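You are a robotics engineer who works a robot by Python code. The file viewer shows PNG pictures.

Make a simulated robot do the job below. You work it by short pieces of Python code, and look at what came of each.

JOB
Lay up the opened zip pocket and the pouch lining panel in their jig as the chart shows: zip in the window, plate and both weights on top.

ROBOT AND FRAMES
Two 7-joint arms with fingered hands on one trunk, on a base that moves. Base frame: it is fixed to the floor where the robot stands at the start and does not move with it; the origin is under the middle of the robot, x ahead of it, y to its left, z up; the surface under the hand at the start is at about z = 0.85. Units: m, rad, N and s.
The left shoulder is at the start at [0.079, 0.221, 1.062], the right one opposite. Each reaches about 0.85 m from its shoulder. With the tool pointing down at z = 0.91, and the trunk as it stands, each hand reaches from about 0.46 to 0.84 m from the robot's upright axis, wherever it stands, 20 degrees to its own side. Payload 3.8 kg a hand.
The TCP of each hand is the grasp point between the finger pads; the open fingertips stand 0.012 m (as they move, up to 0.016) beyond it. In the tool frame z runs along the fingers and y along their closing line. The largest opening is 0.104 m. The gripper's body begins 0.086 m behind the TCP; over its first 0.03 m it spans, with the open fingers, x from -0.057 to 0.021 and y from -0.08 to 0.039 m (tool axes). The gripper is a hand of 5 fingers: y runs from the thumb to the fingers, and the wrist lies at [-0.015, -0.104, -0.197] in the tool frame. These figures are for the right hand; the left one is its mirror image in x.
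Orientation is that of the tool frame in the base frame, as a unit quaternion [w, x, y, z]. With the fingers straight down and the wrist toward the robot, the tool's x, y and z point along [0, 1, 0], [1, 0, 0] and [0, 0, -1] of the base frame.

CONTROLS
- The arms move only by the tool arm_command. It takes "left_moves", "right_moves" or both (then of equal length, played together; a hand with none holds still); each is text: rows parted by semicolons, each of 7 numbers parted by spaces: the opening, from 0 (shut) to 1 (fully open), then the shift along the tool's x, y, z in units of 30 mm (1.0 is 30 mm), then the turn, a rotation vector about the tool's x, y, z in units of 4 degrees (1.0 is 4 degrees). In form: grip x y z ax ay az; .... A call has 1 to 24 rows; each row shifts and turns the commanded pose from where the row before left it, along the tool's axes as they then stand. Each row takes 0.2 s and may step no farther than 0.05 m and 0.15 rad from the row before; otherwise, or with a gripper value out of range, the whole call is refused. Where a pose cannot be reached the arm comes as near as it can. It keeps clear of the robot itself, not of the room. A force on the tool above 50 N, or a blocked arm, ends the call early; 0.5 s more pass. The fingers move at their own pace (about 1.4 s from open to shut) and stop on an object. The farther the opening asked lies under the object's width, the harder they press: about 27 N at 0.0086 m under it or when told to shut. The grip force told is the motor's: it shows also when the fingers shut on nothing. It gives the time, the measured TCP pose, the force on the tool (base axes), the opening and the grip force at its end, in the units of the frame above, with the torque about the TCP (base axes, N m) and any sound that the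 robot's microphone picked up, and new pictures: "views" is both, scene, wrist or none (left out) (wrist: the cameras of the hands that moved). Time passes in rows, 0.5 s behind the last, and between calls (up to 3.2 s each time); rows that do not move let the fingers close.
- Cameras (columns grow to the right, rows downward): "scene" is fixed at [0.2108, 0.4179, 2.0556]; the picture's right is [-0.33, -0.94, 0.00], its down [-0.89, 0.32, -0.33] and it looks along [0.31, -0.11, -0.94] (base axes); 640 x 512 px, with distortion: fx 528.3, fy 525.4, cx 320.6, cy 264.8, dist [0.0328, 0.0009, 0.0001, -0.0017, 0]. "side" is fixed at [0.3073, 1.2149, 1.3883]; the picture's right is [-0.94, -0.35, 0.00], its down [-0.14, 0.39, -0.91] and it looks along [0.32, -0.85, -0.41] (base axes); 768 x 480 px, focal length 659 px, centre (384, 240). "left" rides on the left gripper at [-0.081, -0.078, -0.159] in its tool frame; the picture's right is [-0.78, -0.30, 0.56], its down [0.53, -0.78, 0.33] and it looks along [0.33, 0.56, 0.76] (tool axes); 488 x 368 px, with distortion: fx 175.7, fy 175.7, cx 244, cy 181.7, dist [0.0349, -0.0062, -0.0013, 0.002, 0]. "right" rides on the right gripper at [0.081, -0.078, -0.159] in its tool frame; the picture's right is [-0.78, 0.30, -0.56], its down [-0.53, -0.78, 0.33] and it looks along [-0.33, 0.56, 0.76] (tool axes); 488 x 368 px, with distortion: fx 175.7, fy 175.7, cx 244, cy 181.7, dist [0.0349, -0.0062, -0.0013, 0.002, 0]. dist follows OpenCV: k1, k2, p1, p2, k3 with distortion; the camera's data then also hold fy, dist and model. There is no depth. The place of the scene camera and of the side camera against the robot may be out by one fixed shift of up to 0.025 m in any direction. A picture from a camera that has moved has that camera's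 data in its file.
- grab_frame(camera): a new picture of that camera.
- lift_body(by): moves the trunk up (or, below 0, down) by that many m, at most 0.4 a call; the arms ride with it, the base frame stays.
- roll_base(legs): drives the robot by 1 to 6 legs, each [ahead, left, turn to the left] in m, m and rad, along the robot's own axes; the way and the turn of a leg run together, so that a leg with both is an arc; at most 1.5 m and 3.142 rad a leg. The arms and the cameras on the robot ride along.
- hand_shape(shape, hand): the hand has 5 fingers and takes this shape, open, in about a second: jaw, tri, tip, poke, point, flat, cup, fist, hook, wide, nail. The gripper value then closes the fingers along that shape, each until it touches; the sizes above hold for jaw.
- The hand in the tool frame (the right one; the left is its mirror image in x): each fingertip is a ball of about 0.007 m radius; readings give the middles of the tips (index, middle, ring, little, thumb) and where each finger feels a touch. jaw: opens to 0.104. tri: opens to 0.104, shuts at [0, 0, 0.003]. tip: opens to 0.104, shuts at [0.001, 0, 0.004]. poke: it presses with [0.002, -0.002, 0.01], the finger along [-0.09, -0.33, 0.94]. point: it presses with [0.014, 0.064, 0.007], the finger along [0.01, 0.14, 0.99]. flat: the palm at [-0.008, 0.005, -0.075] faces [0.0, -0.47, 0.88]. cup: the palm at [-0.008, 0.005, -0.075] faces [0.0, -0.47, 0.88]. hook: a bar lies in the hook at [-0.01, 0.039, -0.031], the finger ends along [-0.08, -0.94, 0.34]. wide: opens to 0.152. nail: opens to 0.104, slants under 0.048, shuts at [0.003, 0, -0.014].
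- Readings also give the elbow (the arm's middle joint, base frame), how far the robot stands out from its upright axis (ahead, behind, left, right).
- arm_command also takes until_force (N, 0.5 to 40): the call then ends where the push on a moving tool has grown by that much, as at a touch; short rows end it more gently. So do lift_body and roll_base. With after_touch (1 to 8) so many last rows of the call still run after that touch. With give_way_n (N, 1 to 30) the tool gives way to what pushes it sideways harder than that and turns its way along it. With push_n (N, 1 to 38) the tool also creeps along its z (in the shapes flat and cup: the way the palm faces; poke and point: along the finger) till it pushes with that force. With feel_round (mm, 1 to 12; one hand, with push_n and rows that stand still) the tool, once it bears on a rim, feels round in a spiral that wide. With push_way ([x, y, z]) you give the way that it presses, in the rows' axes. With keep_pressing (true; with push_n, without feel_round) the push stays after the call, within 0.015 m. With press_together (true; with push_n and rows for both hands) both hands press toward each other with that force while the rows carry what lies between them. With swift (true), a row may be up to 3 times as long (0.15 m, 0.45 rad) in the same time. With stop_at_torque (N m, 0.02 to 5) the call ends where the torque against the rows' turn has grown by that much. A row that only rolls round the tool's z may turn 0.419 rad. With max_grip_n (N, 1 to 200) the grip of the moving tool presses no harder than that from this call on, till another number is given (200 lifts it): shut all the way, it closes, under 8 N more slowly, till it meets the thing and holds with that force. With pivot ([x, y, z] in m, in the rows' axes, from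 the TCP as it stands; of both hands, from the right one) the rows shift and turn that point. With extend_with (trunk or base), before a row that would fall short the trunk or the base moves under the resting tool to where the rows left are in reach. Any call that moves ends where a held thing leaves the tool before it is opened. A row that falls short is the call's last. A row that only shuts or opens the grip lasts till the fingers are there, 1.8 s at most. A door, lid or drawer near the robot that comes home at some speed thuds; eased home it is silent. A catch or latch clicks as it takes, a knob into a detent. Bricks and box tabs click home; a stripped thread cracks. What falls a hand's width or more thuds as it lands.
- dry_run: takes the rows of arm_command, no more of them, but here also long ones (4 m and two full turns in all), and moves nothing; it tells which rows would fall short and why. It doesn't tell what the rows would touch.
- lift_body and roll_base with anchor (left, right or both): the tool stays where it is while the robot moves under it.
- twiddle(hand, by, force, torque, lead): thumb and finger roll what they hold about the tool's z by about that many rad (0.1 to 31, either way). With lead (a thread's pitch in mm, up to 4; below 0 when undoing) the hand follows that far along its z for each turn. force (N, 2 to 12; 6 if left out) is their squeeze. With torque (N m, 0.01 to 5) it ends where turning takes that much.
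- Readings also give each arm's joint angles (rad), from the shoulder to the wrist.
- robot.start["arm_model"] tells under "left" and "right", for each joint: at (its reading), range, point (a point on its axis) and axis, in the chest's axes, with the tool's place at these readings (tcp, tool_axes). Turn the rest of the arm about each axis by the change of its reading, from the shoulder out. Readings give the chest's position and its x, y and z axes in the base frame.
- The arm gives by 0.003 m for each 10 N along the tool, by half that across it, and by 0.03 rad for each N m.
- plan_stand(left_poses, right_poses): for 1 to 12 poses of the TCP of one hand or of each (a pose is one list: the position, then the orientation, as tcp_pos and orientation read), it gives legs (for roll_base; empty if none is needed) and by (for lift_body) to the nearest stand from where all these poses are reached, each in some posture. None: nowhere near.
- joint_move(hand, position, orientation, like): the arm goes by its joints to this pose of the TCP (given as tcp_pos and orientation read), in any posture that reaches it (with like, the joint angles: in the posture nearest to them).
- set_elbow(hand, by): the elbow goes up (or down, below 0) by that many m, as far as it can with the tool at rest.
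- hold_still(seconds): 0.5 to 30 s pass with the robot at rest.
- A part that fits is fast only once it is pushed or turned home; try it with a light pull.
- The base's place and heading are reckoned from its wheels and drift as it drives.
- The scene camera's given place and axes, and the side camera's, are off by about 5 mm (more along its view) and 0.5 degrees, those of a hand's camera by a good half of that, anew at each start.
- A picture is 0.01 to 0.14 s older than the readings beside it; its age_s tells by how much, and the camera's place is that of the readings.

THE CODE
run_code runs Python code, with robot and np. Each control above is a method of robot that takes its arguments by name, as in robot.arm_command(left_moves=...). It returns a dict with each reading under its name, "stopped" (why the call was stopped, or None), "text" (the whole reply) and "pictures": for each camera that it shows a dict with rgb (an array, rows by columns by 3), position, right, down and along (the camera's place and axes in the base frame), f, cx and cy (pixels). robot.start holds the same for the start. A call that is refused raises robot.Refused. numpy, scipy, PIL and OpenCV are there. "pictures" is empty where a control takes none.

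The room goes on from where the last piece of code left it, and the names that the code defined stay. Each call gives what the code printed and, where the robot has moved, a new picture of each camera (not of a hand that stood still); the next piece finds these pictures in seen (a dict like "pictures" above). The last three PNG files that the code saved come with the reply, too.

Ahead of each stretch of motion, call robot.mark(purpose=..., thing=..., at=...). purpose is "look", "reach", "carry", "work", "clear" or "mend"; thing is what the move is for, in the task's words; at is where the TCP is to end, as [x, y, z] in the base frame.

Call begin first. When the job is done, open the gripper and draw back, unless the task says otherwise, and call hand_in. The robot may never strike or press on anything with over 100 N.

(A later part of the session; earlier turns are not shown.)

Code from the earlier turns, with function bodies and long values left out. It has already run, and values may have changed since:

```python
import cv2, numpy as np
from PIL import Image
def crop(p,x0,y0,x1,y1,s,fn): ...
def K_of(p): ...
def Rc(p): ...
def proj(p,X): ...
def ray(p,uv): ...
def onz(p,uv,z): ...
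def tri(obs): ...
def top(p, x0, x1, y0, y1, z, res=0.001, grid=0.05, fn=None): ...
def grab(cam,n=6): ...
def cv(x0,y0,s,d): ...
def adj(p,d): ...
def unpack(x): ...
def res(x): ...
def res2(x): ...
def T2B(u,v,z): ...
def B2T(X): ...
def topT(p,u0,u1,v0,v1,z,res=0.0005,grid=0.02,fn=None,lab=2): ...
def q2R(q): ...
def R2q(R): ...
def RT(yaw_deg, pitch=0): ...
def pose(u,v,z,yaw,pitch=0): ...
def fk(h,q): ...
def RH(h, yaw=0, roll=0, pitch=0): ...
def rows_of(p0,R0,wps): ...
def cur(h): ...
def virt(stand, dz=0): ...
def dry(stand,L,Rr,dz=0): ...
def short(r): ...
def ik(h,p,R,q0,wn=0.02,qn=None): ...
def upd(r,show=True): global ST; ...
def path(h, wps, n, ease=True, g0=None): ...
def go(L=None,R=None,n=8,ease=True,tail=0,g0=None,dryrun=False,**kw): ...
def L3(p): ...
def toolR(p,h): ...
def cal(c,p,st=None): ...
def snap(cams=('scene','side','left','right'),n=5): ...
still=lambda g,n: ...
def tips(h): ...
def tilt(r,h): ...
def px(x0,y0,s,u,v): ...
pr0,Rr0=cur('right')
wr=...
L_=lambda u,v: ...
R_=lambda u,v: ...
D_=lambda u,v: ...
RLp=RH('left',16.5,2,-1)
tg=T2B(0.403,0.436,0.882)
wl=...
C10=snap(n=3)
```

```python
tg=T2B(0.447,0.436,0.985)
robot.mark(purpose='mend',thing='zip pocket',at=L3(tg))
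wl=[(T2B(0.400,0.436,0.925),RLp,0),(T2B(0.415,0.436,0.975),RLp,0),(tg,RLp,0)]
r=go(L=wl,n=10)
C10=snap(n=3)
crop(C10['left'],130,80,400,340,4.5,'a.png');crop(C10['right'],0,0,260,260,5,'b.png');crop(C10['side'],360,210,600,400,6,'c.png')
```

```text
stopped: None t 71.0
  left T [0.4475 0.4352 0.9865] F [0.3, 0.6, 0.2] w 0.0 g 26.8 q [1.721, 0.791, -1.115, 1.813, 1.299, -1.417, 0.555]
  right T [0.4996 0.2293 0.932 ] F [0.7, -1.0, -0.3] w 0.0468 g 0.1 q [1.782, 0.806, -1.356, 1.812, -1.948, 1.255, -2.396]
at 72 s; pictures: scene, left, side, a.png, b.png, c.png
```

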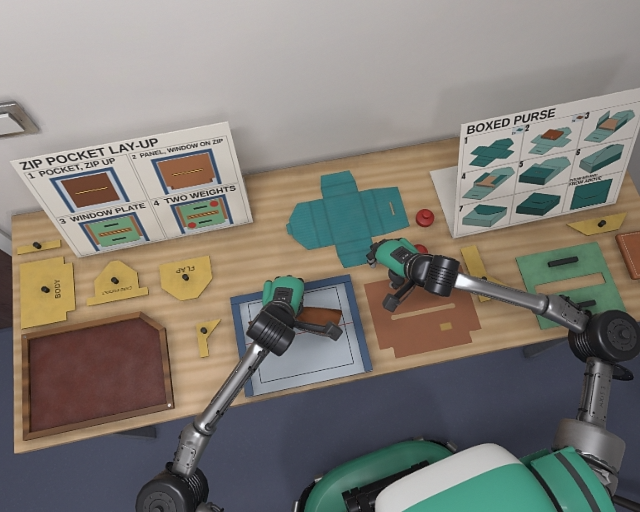

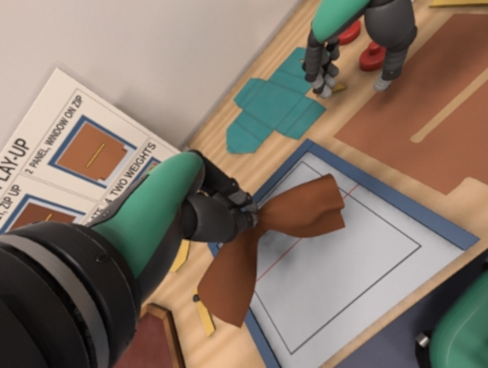

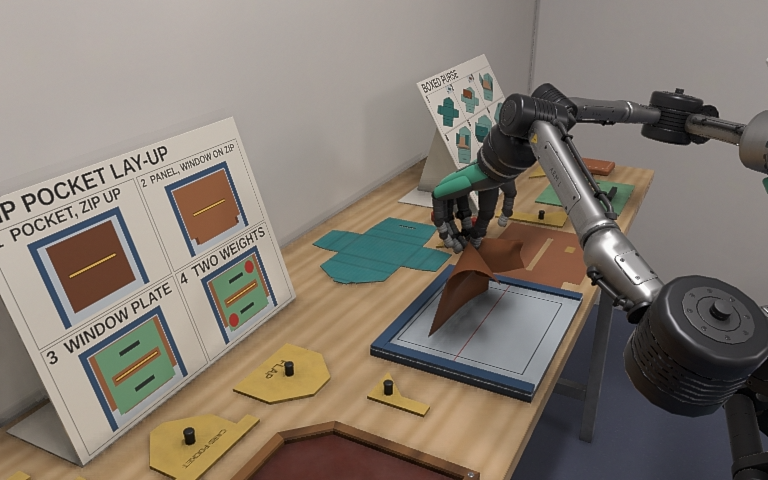

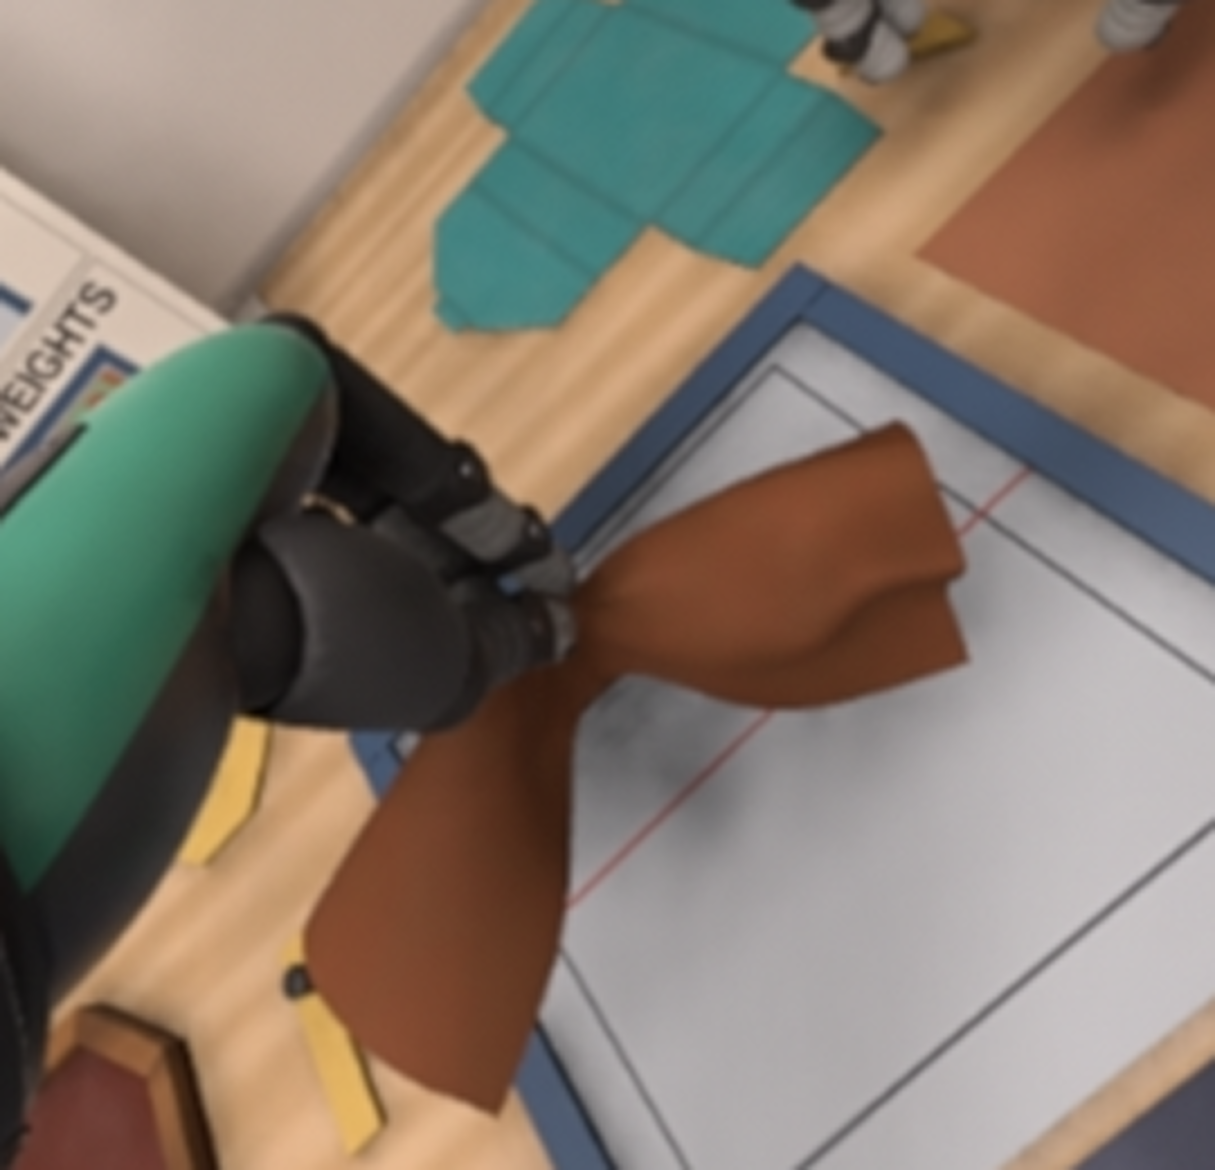

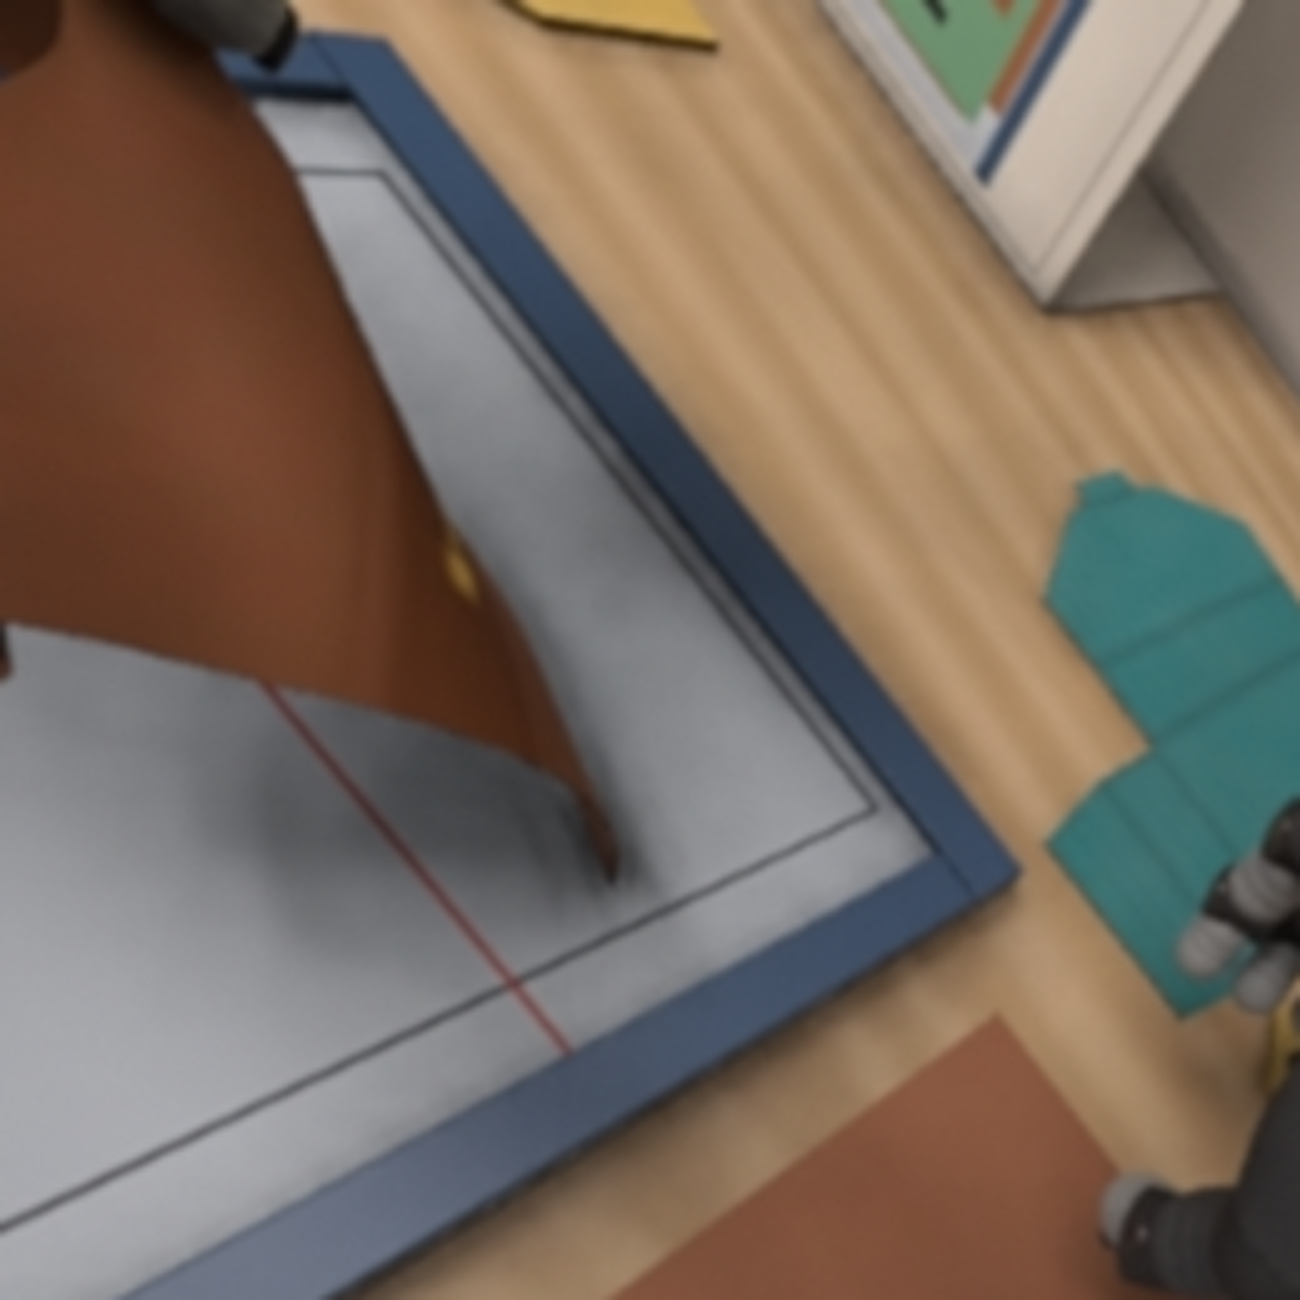

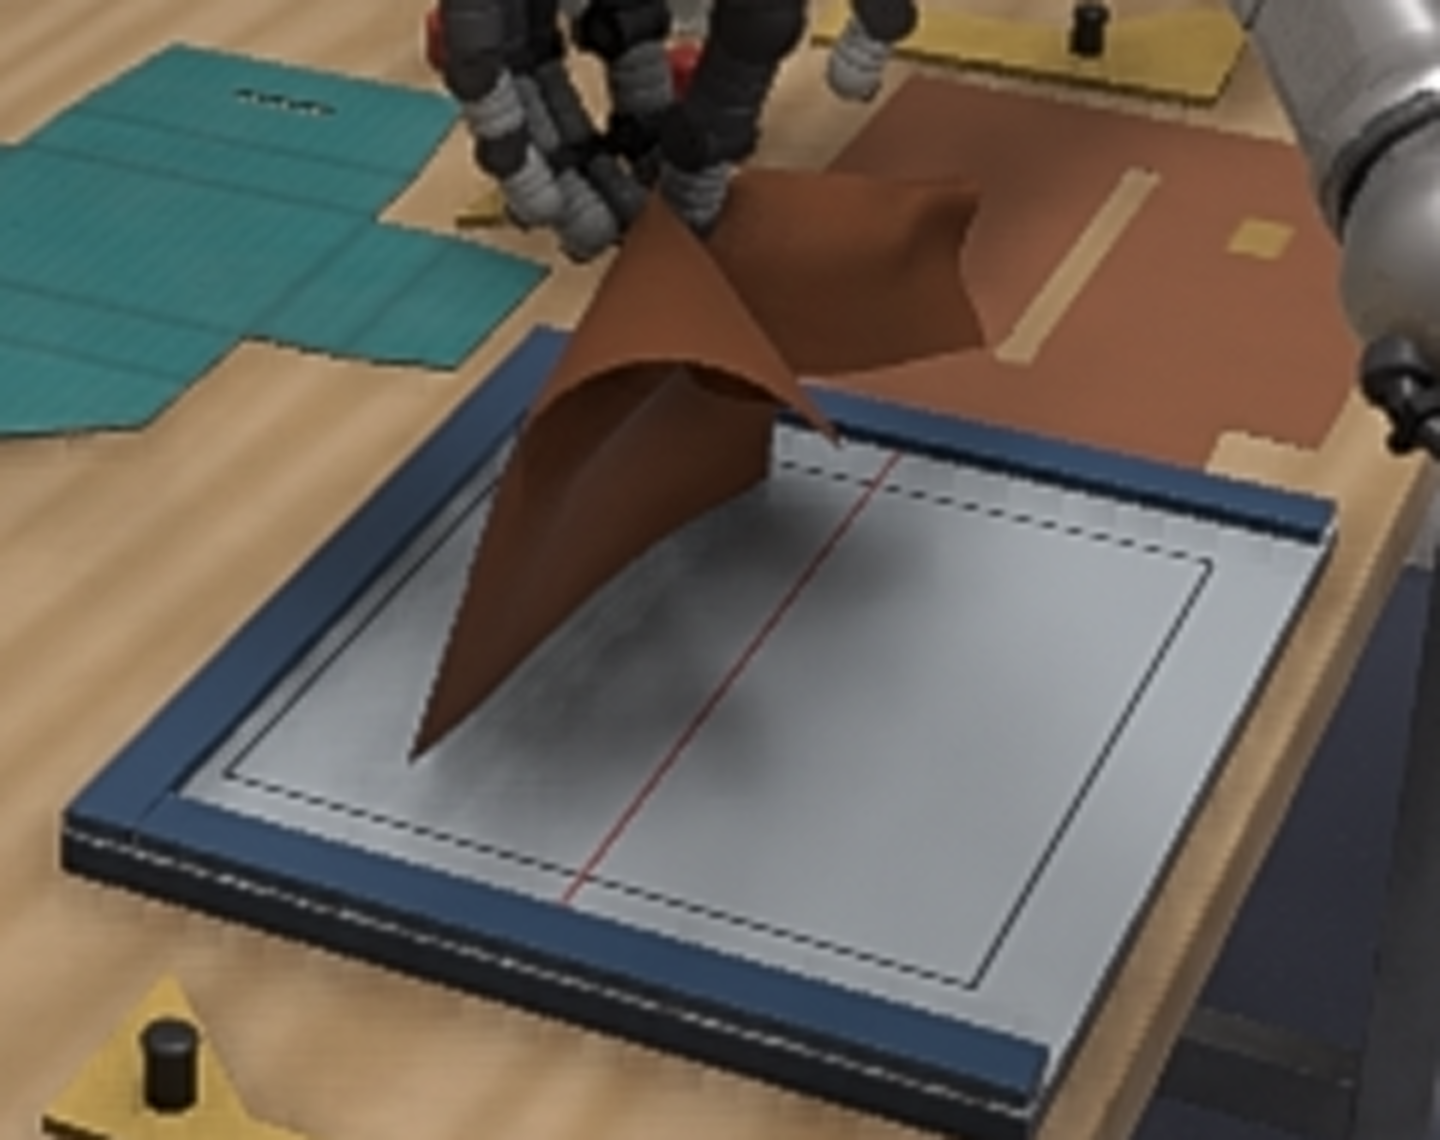

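```python
L_=lambda u,v:(C10['left'],px(130,80,4.5,u,v));R_=lambda u,v:(C10['right'],px(0,0,5,u,v));D_=lambda u,v:(C10['side'],px(360,210,6,u,v))
for n,o in dict(FR=[R_(613,885),D_(770,478)],NR=[L_(970,660),D_(987,346)],NL=[L_(499,1114),D_(843,445)]).items():
    X,e=tri(o);print(n,np.round(B2T(X),4),e)
tg=T2B(0.432,0.436,0.936)
robot.mark(purpose='carry',thing='zip pocket',at=L3(tg))
wl=[(T2B(0.475,0.436,1.006),RLp,0),(T2B(0.53,0.436,1.003),RLp,0),(T2B(0.522,0.436,0.982),RLp,0),(T2B(0.475,0.436,0.960),RLp,0),(tg,RLp,0)]
r=go(L=wl,n=20)
C10=snap(n=3)
crop(C10['left'],130,80,400,340,4.5,'a.png');crop(C10['right'],0,0,260,260,5,'b.png');crop(C10['side'],360,210,600,400,6,'c.png')
```

```text
FR [0.4468 0.3448 0.8621] [array([-0.6,  0.5]), array([-0.5, -0.2])]
NR [0.3831 0.375  0.93  ] [array([0.4, 0.2]), array([-0.3, -0. ])]
NL [0.3758 0.5142 0.9698] [array([0.1, 0.1]), array([-0.1, -0. ])]
stopped: None t 76.3
  left T [0.4324 0.4369 0.9343] F [-0.4, 0.0, 0.3] w 0.0 g 27.0 q [1.634, 0.876, -1.161, 1.941, 1.225, -1.323, 0.621]
  right T [0.4994 0.2293 0.932 ] F [-0.4, 0.9, -0.4] w 0.0468 g 0.0 q [1.785, 0.806, -1.353, 1.813, -1.944, 1.258, -2.396]
at 76 s; pictures: scene, left, side, a.png, b.png, c.png
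```

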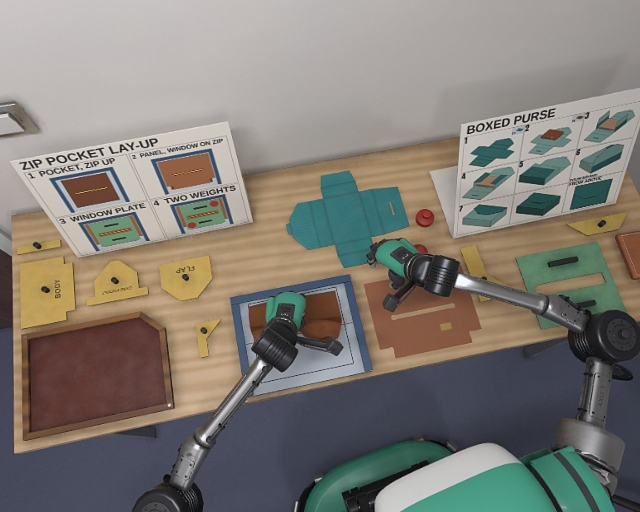

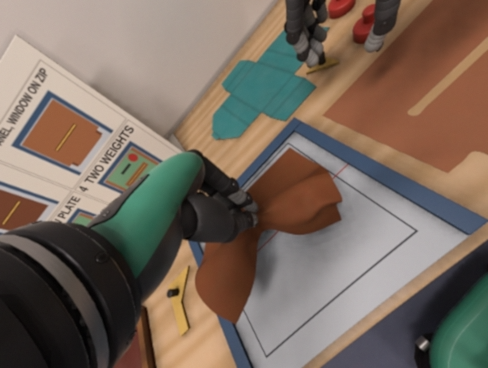

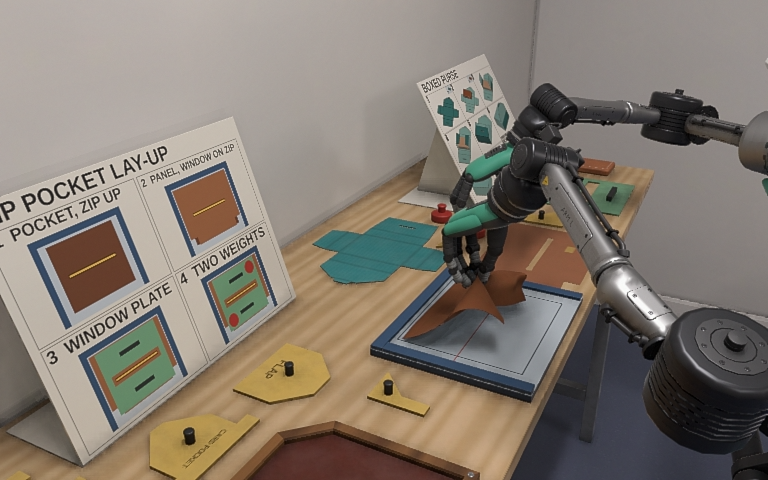

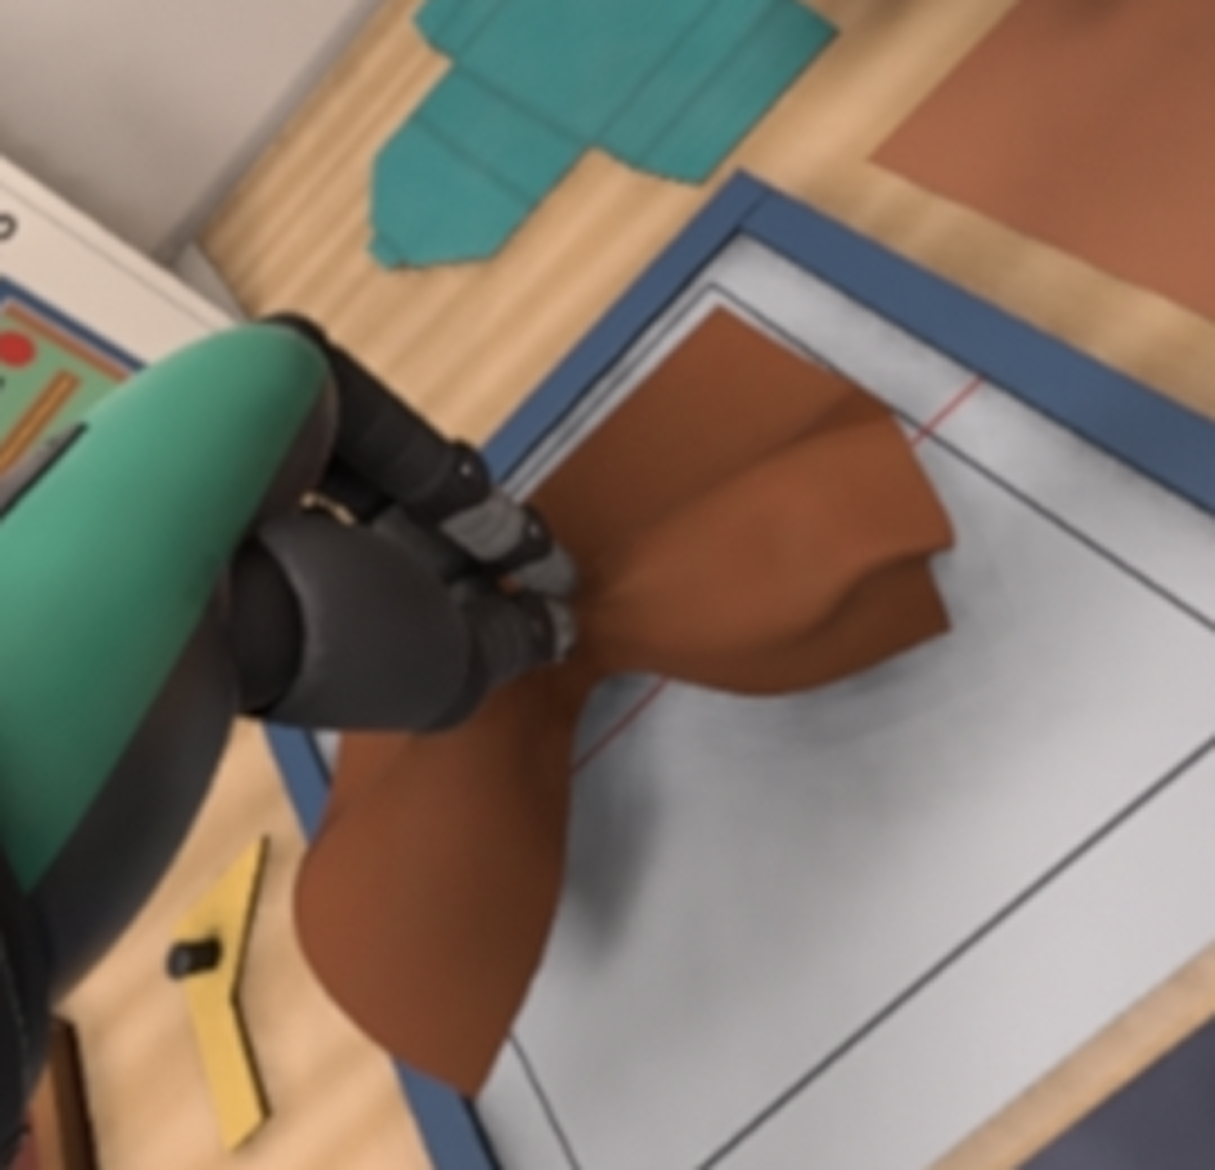

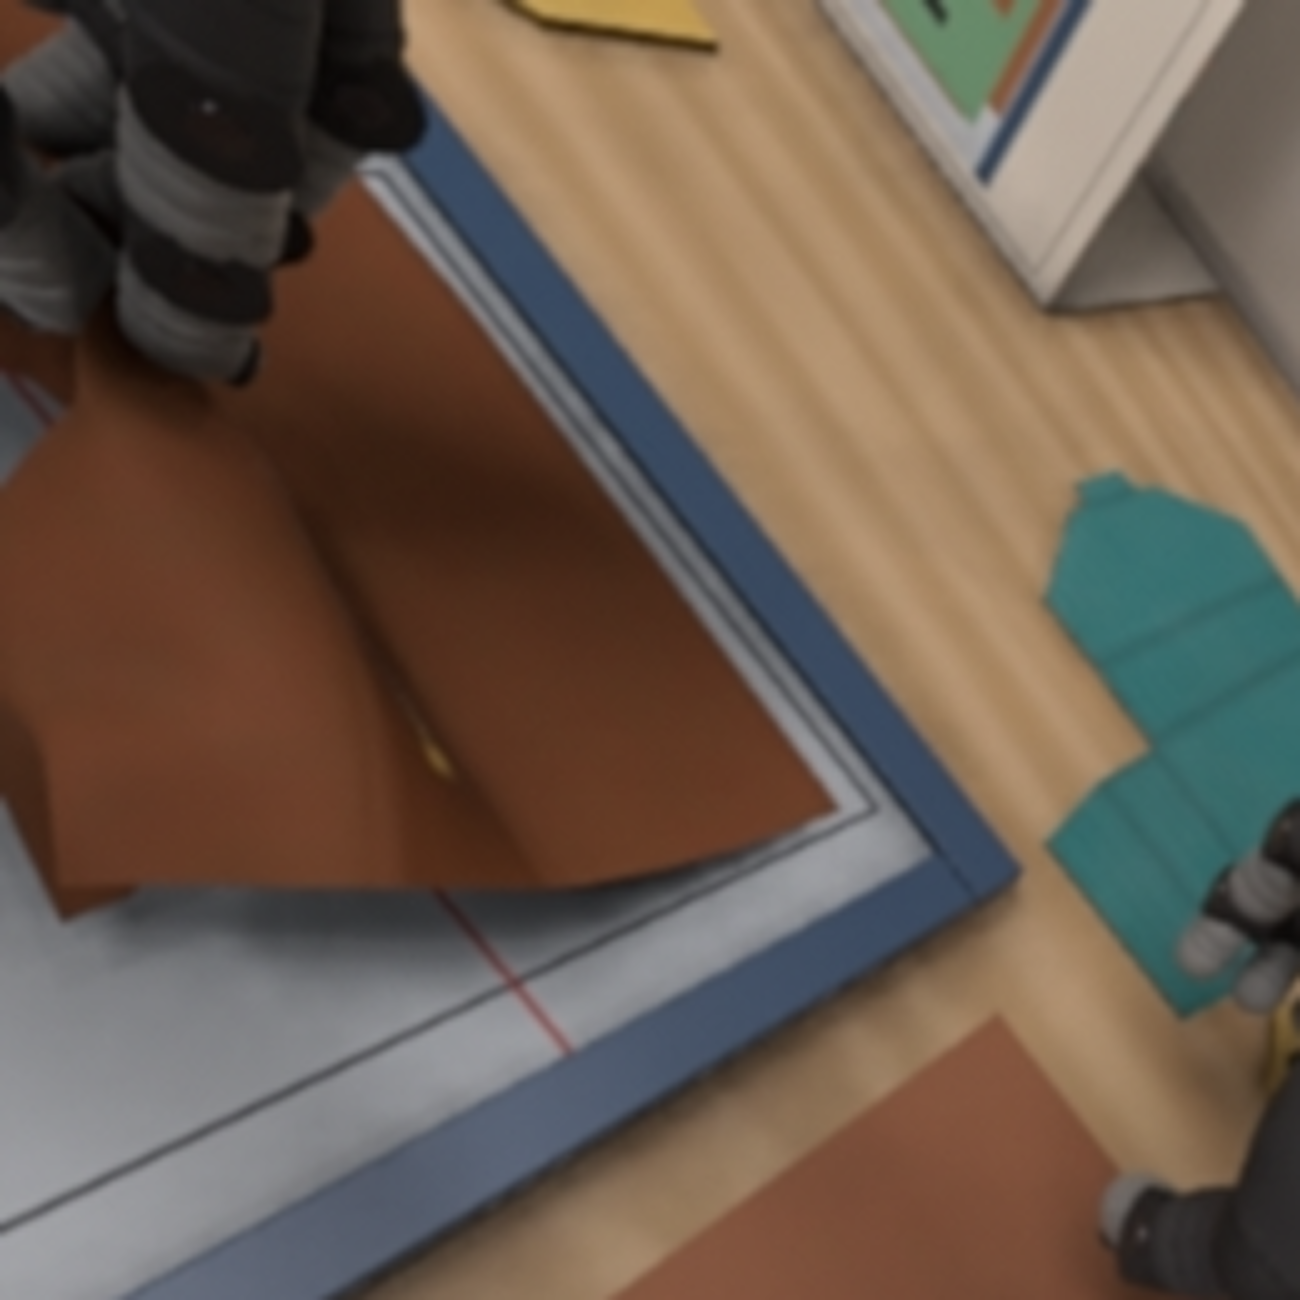

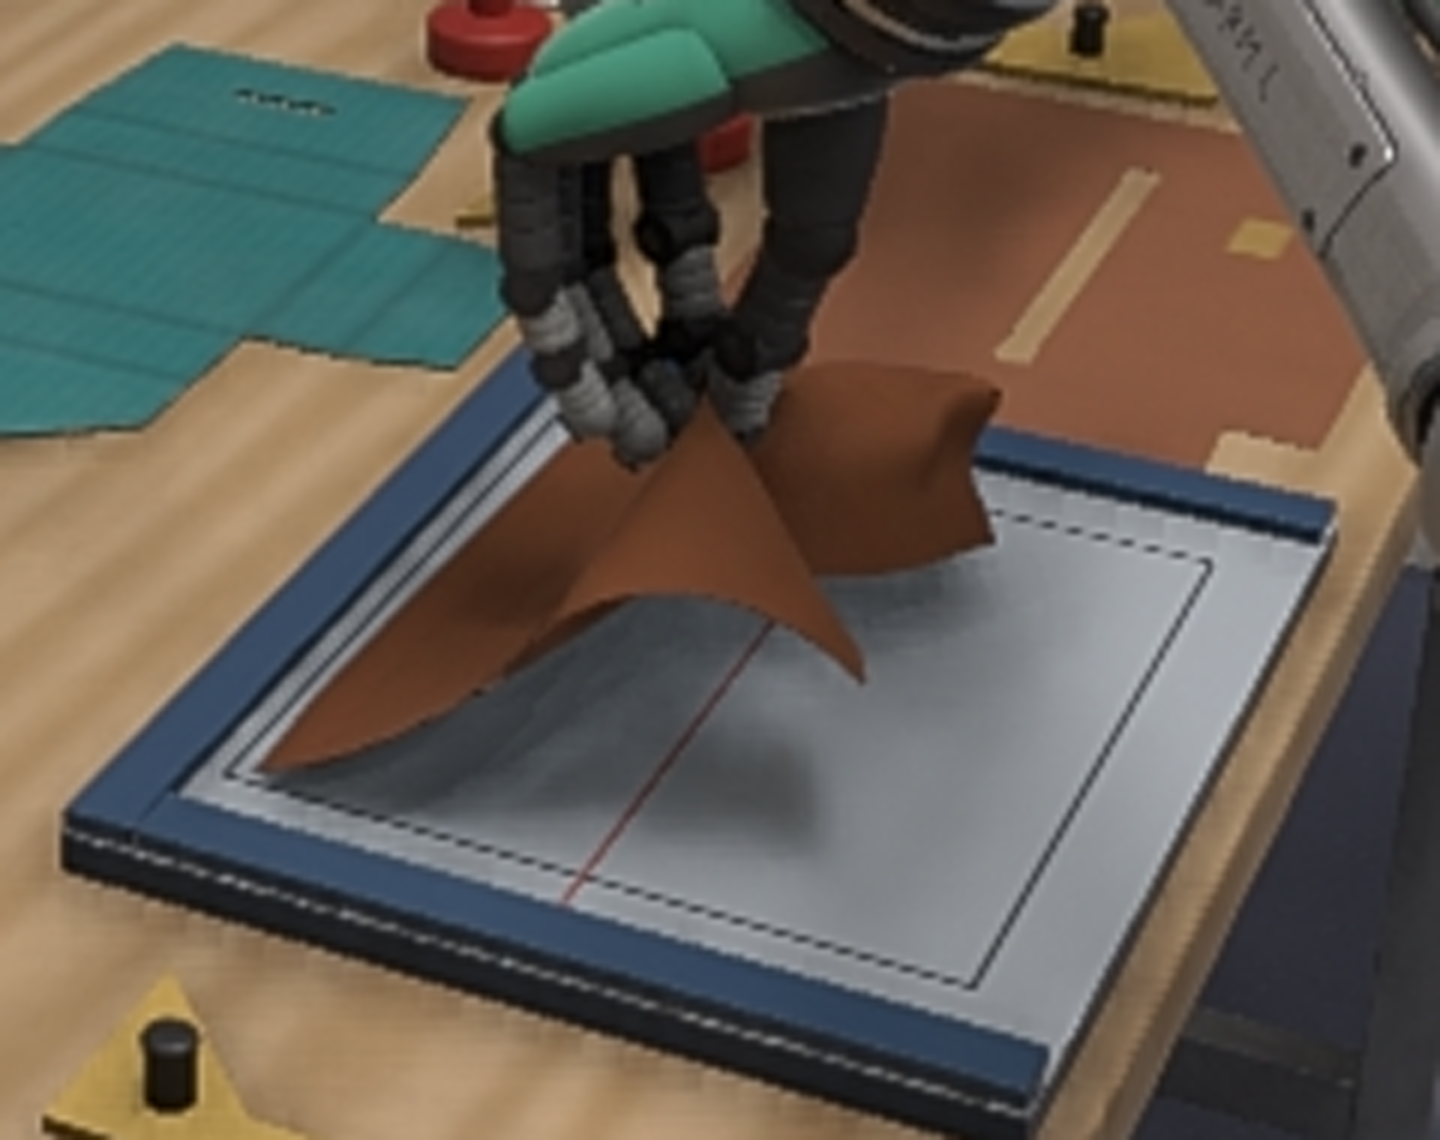

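```python
tg=T2B(0.422,0.436,0.917)
robot.mark(purpose='carry',thing='zip pocket',at=L3(tg))
r=go(L=[(tg,RLp,0)],n=4)
robot.mark(purpose='clear',thing='zip pocket',at=L3(T2B(0.42,0.436,0.935)))
r=go(L=[(tg,RLp,0.4),(T2B(0.42,0.436,0.935),RLp,0.4)],n=4,ease=True) if False else upd(robot.arm_command(left_moves='0.4 0 0 0 0 0 0; 0.4 0 0 -0.25 0 0 0; 0.4 0 0 -0.35 0 0 0'))
C11=snap(n=3)
crop(C11['left'],130,80,460,368,4,'a.png');crop(C11['right'],0,0,260,260,5,'b.png');crop(C11['side'],360,230,600,400,6,'c.png')
```

```text
stopped: None t 77.3
  left T [0.4203 0.4357 0.9191] F [-0.9, -0.3, -0.9] w 0.0 g 27.5 q [1.604, 0.897, -1.175, 1.99, 1.196, -1.312, 0.648]
  right T [0.4995 0.2293 0.932 ] F [-1.3, 0.6, -0.5] w 0.0468 g 0.1 q [1.785, 0.806, -1.353, 1.813, -1.944, 1.258, -2.396]
stopped: None t 79.2
  left T [0.4217 0.4358 0.9367] F [0.6, -0.7, -0.2] w 0.042 g 0.0 q [1.632, 0.887, -1.152, 1.979, 1.227, -1.349, 0.641]
  right T [0.4995 0.2292 0.932 ] F [0.3, 0.2, -0.9] w 0.0468 g 0.1 q [1.785, 0.806, -1.353, 1.813, -1.944, 1.258, -2.396]
at 79 s; pictures: scene, left, side, a.png, b.png, c.png
```

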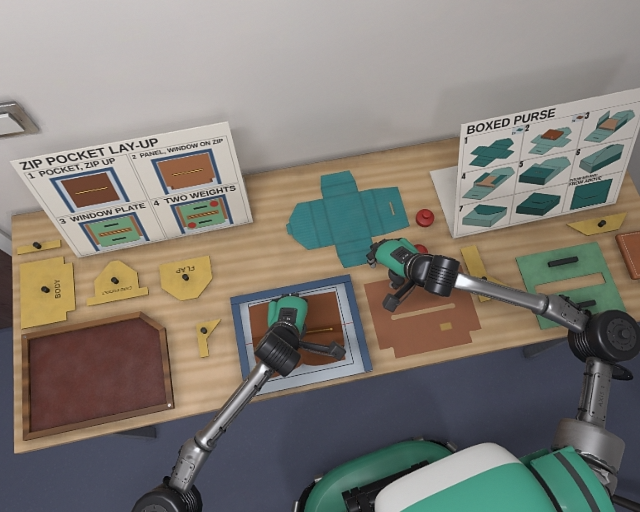

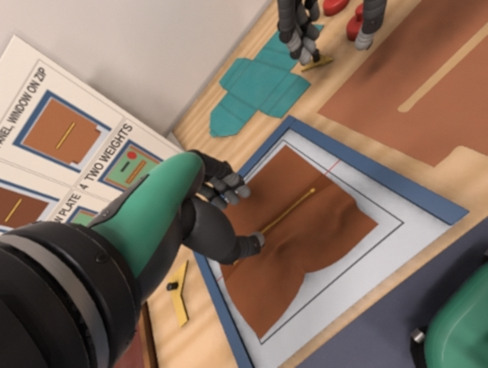

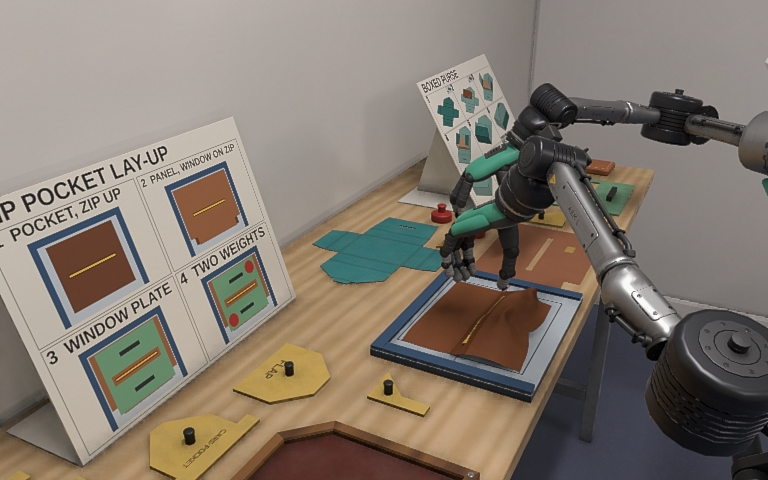

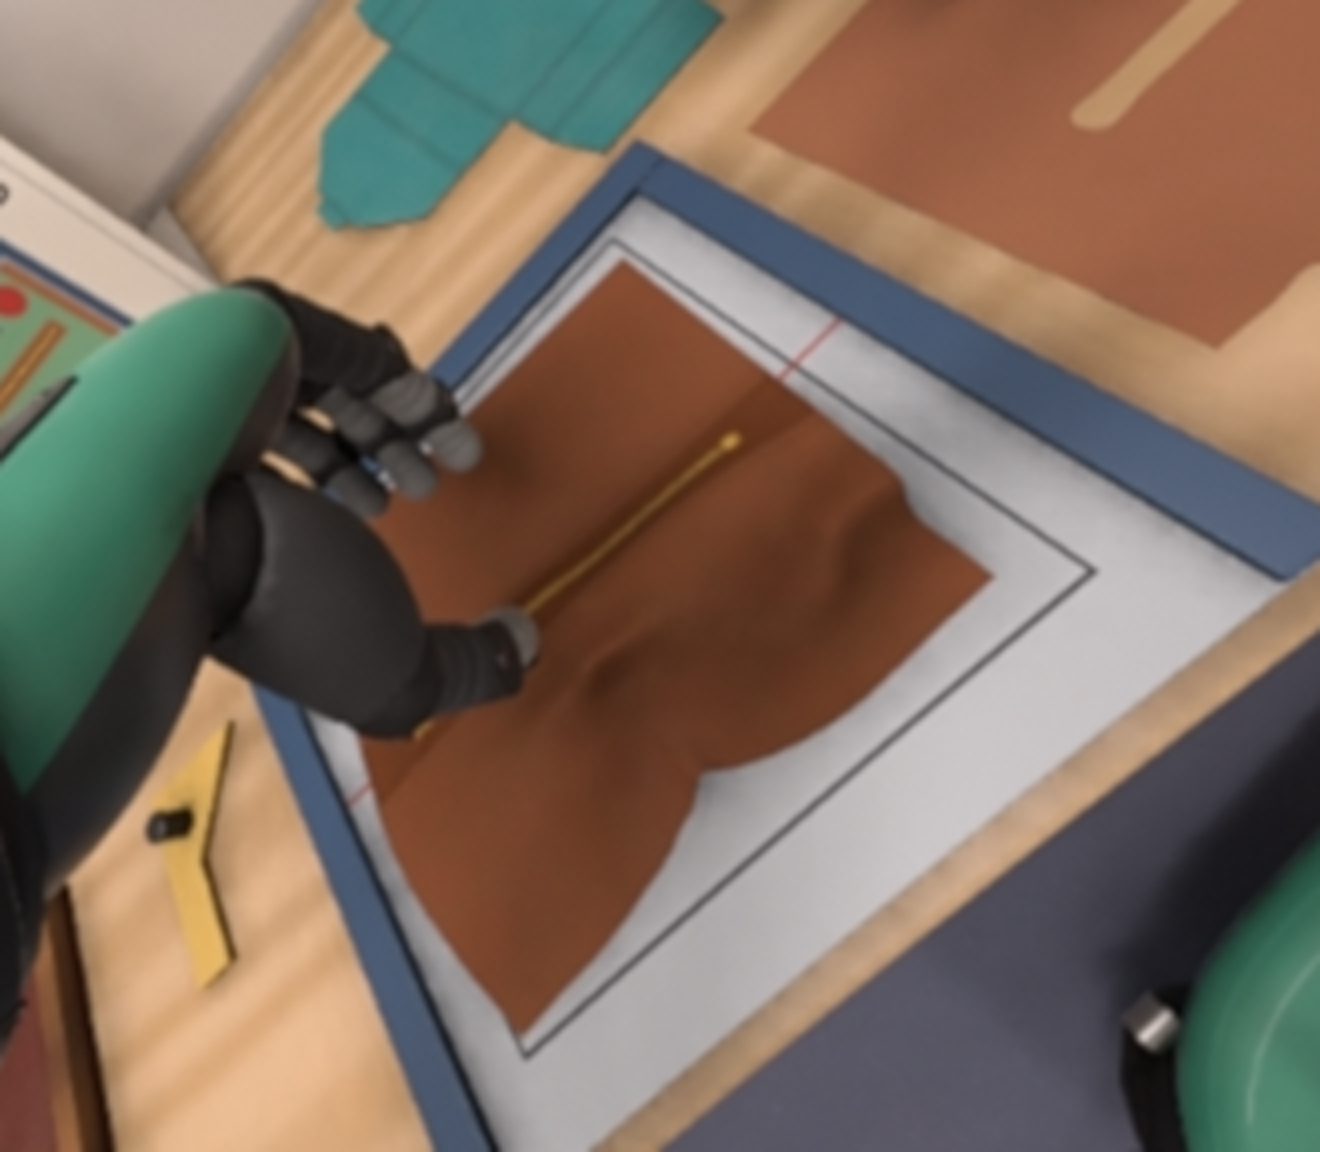

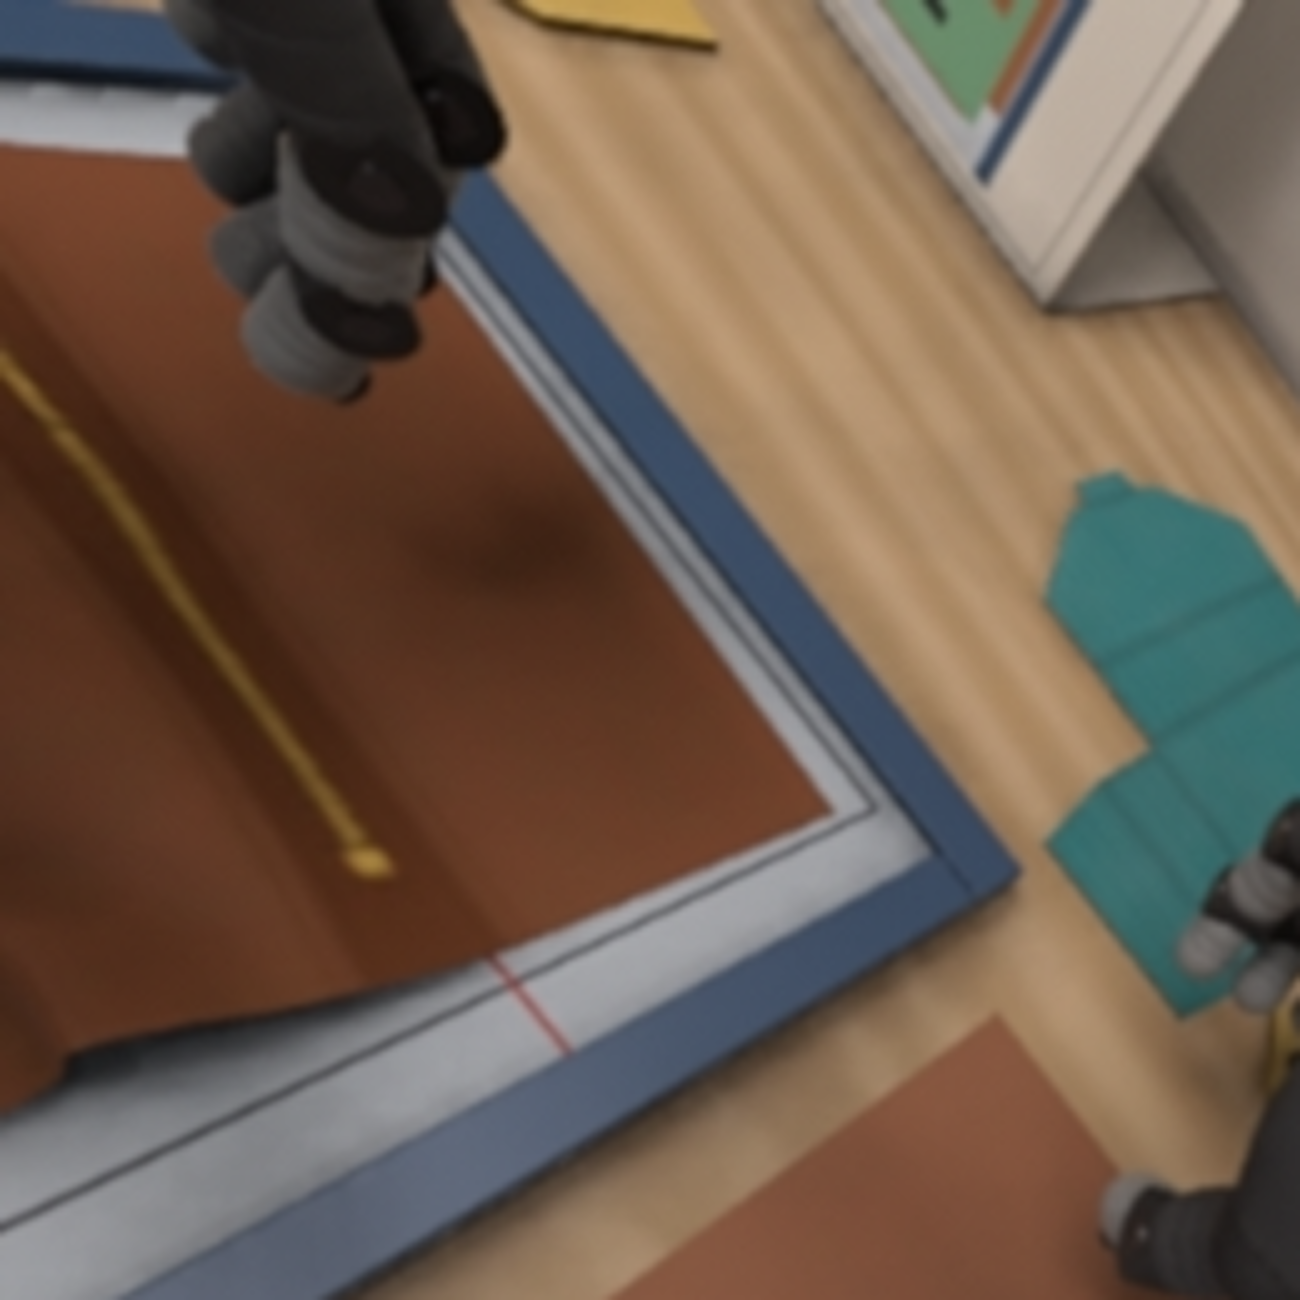

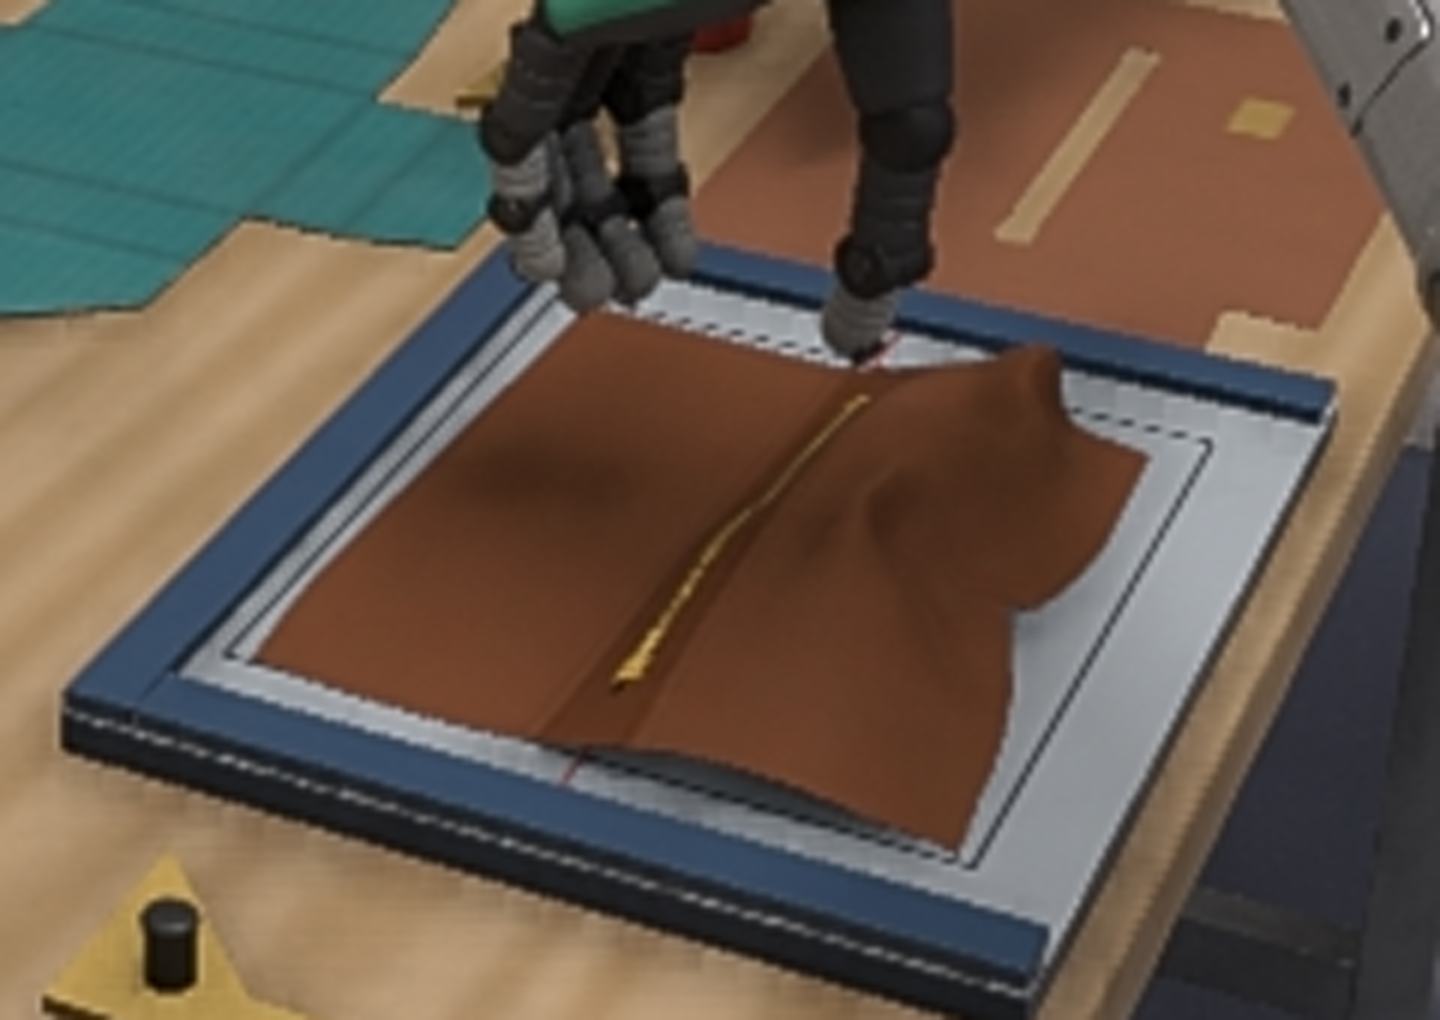

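```python
L_=lambda u,v:(C11['left'],px(130,80,4,u,v));R_=lambda u,v:(C11['right'],px(0,0,5,u,v));D_=lambda u,v:(C11['side'],px(360,230,6,u,v))
for n,o in dict(FR=[L_(623,259),R_(833,812),D_(590,308)],NR=[L_(995,577),D_(1148,457)],crest=[L_(900,478),D_(1050,346),R_(65,1053)],valley=[L_(918,515),D_(1068,420)],notch=[L_(703,772),D_(1015,612)],cone=[L_(600,655),D_(870,490)],NL=[L_(521,1038),D_(957,850)],zipR=[L_(731,440),R_(368,860),D_(860,400)],zipL=[L_(421,732),D_(628,675)]).items():
    X,e=tri(o);print(n,np.round(B2T(X),4),e)
ims=[topT(C11[c],0.29,0.55,0.29,0.59,0.861,res=0.0004,grid=0.01) for c in ['left','right','side','scene']]
Image.fromarray(np.vstack([np.hstack(ims[:2]),np.hstack(ims[2:])])).save('a.png')
```

```text
FR [0.5005 0.3397 0.8611] [array([-0. , -0.7]), array([-0.8,  0.1]), array([-0.3,  0.2])]
NR [0.3413 0.3517 0.8629] [array([-0.3, -0.2]), array([0.2, 0.1])]
crest [0.3695 0.348  0.8854] [array([ 0.2, -1.3]), array([0.6, 0.6]), array([-0.5, -1.3])]
valley [0.3627 0.3515 0.868 ] [array([-0.3, -0.2]), array([0.2, 0.1])]
notch [0.3499 0.4447 0.8662] [array([0.6, 0.6]), array([-0.6, -0.1])]
cone [0.3875 0.4417 0.8875] [array([-0., -0.]), array([0., 0.])]
NL [0.333  0.5394 0.863 ] [array([-0.3, -0.4]), array([0.3, 0.1])]
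zipR [0.4139 0.3675 0.8683] [array([-0. , -0.5]), array([-1. ,  0.1]), array([-0.2,  0.2])]
zipL [0.4178 0.5172 0.8687] [array([-0.6, -0.7]), array([0.8, 0.5])]
at 79 s; pictures: a.png
```

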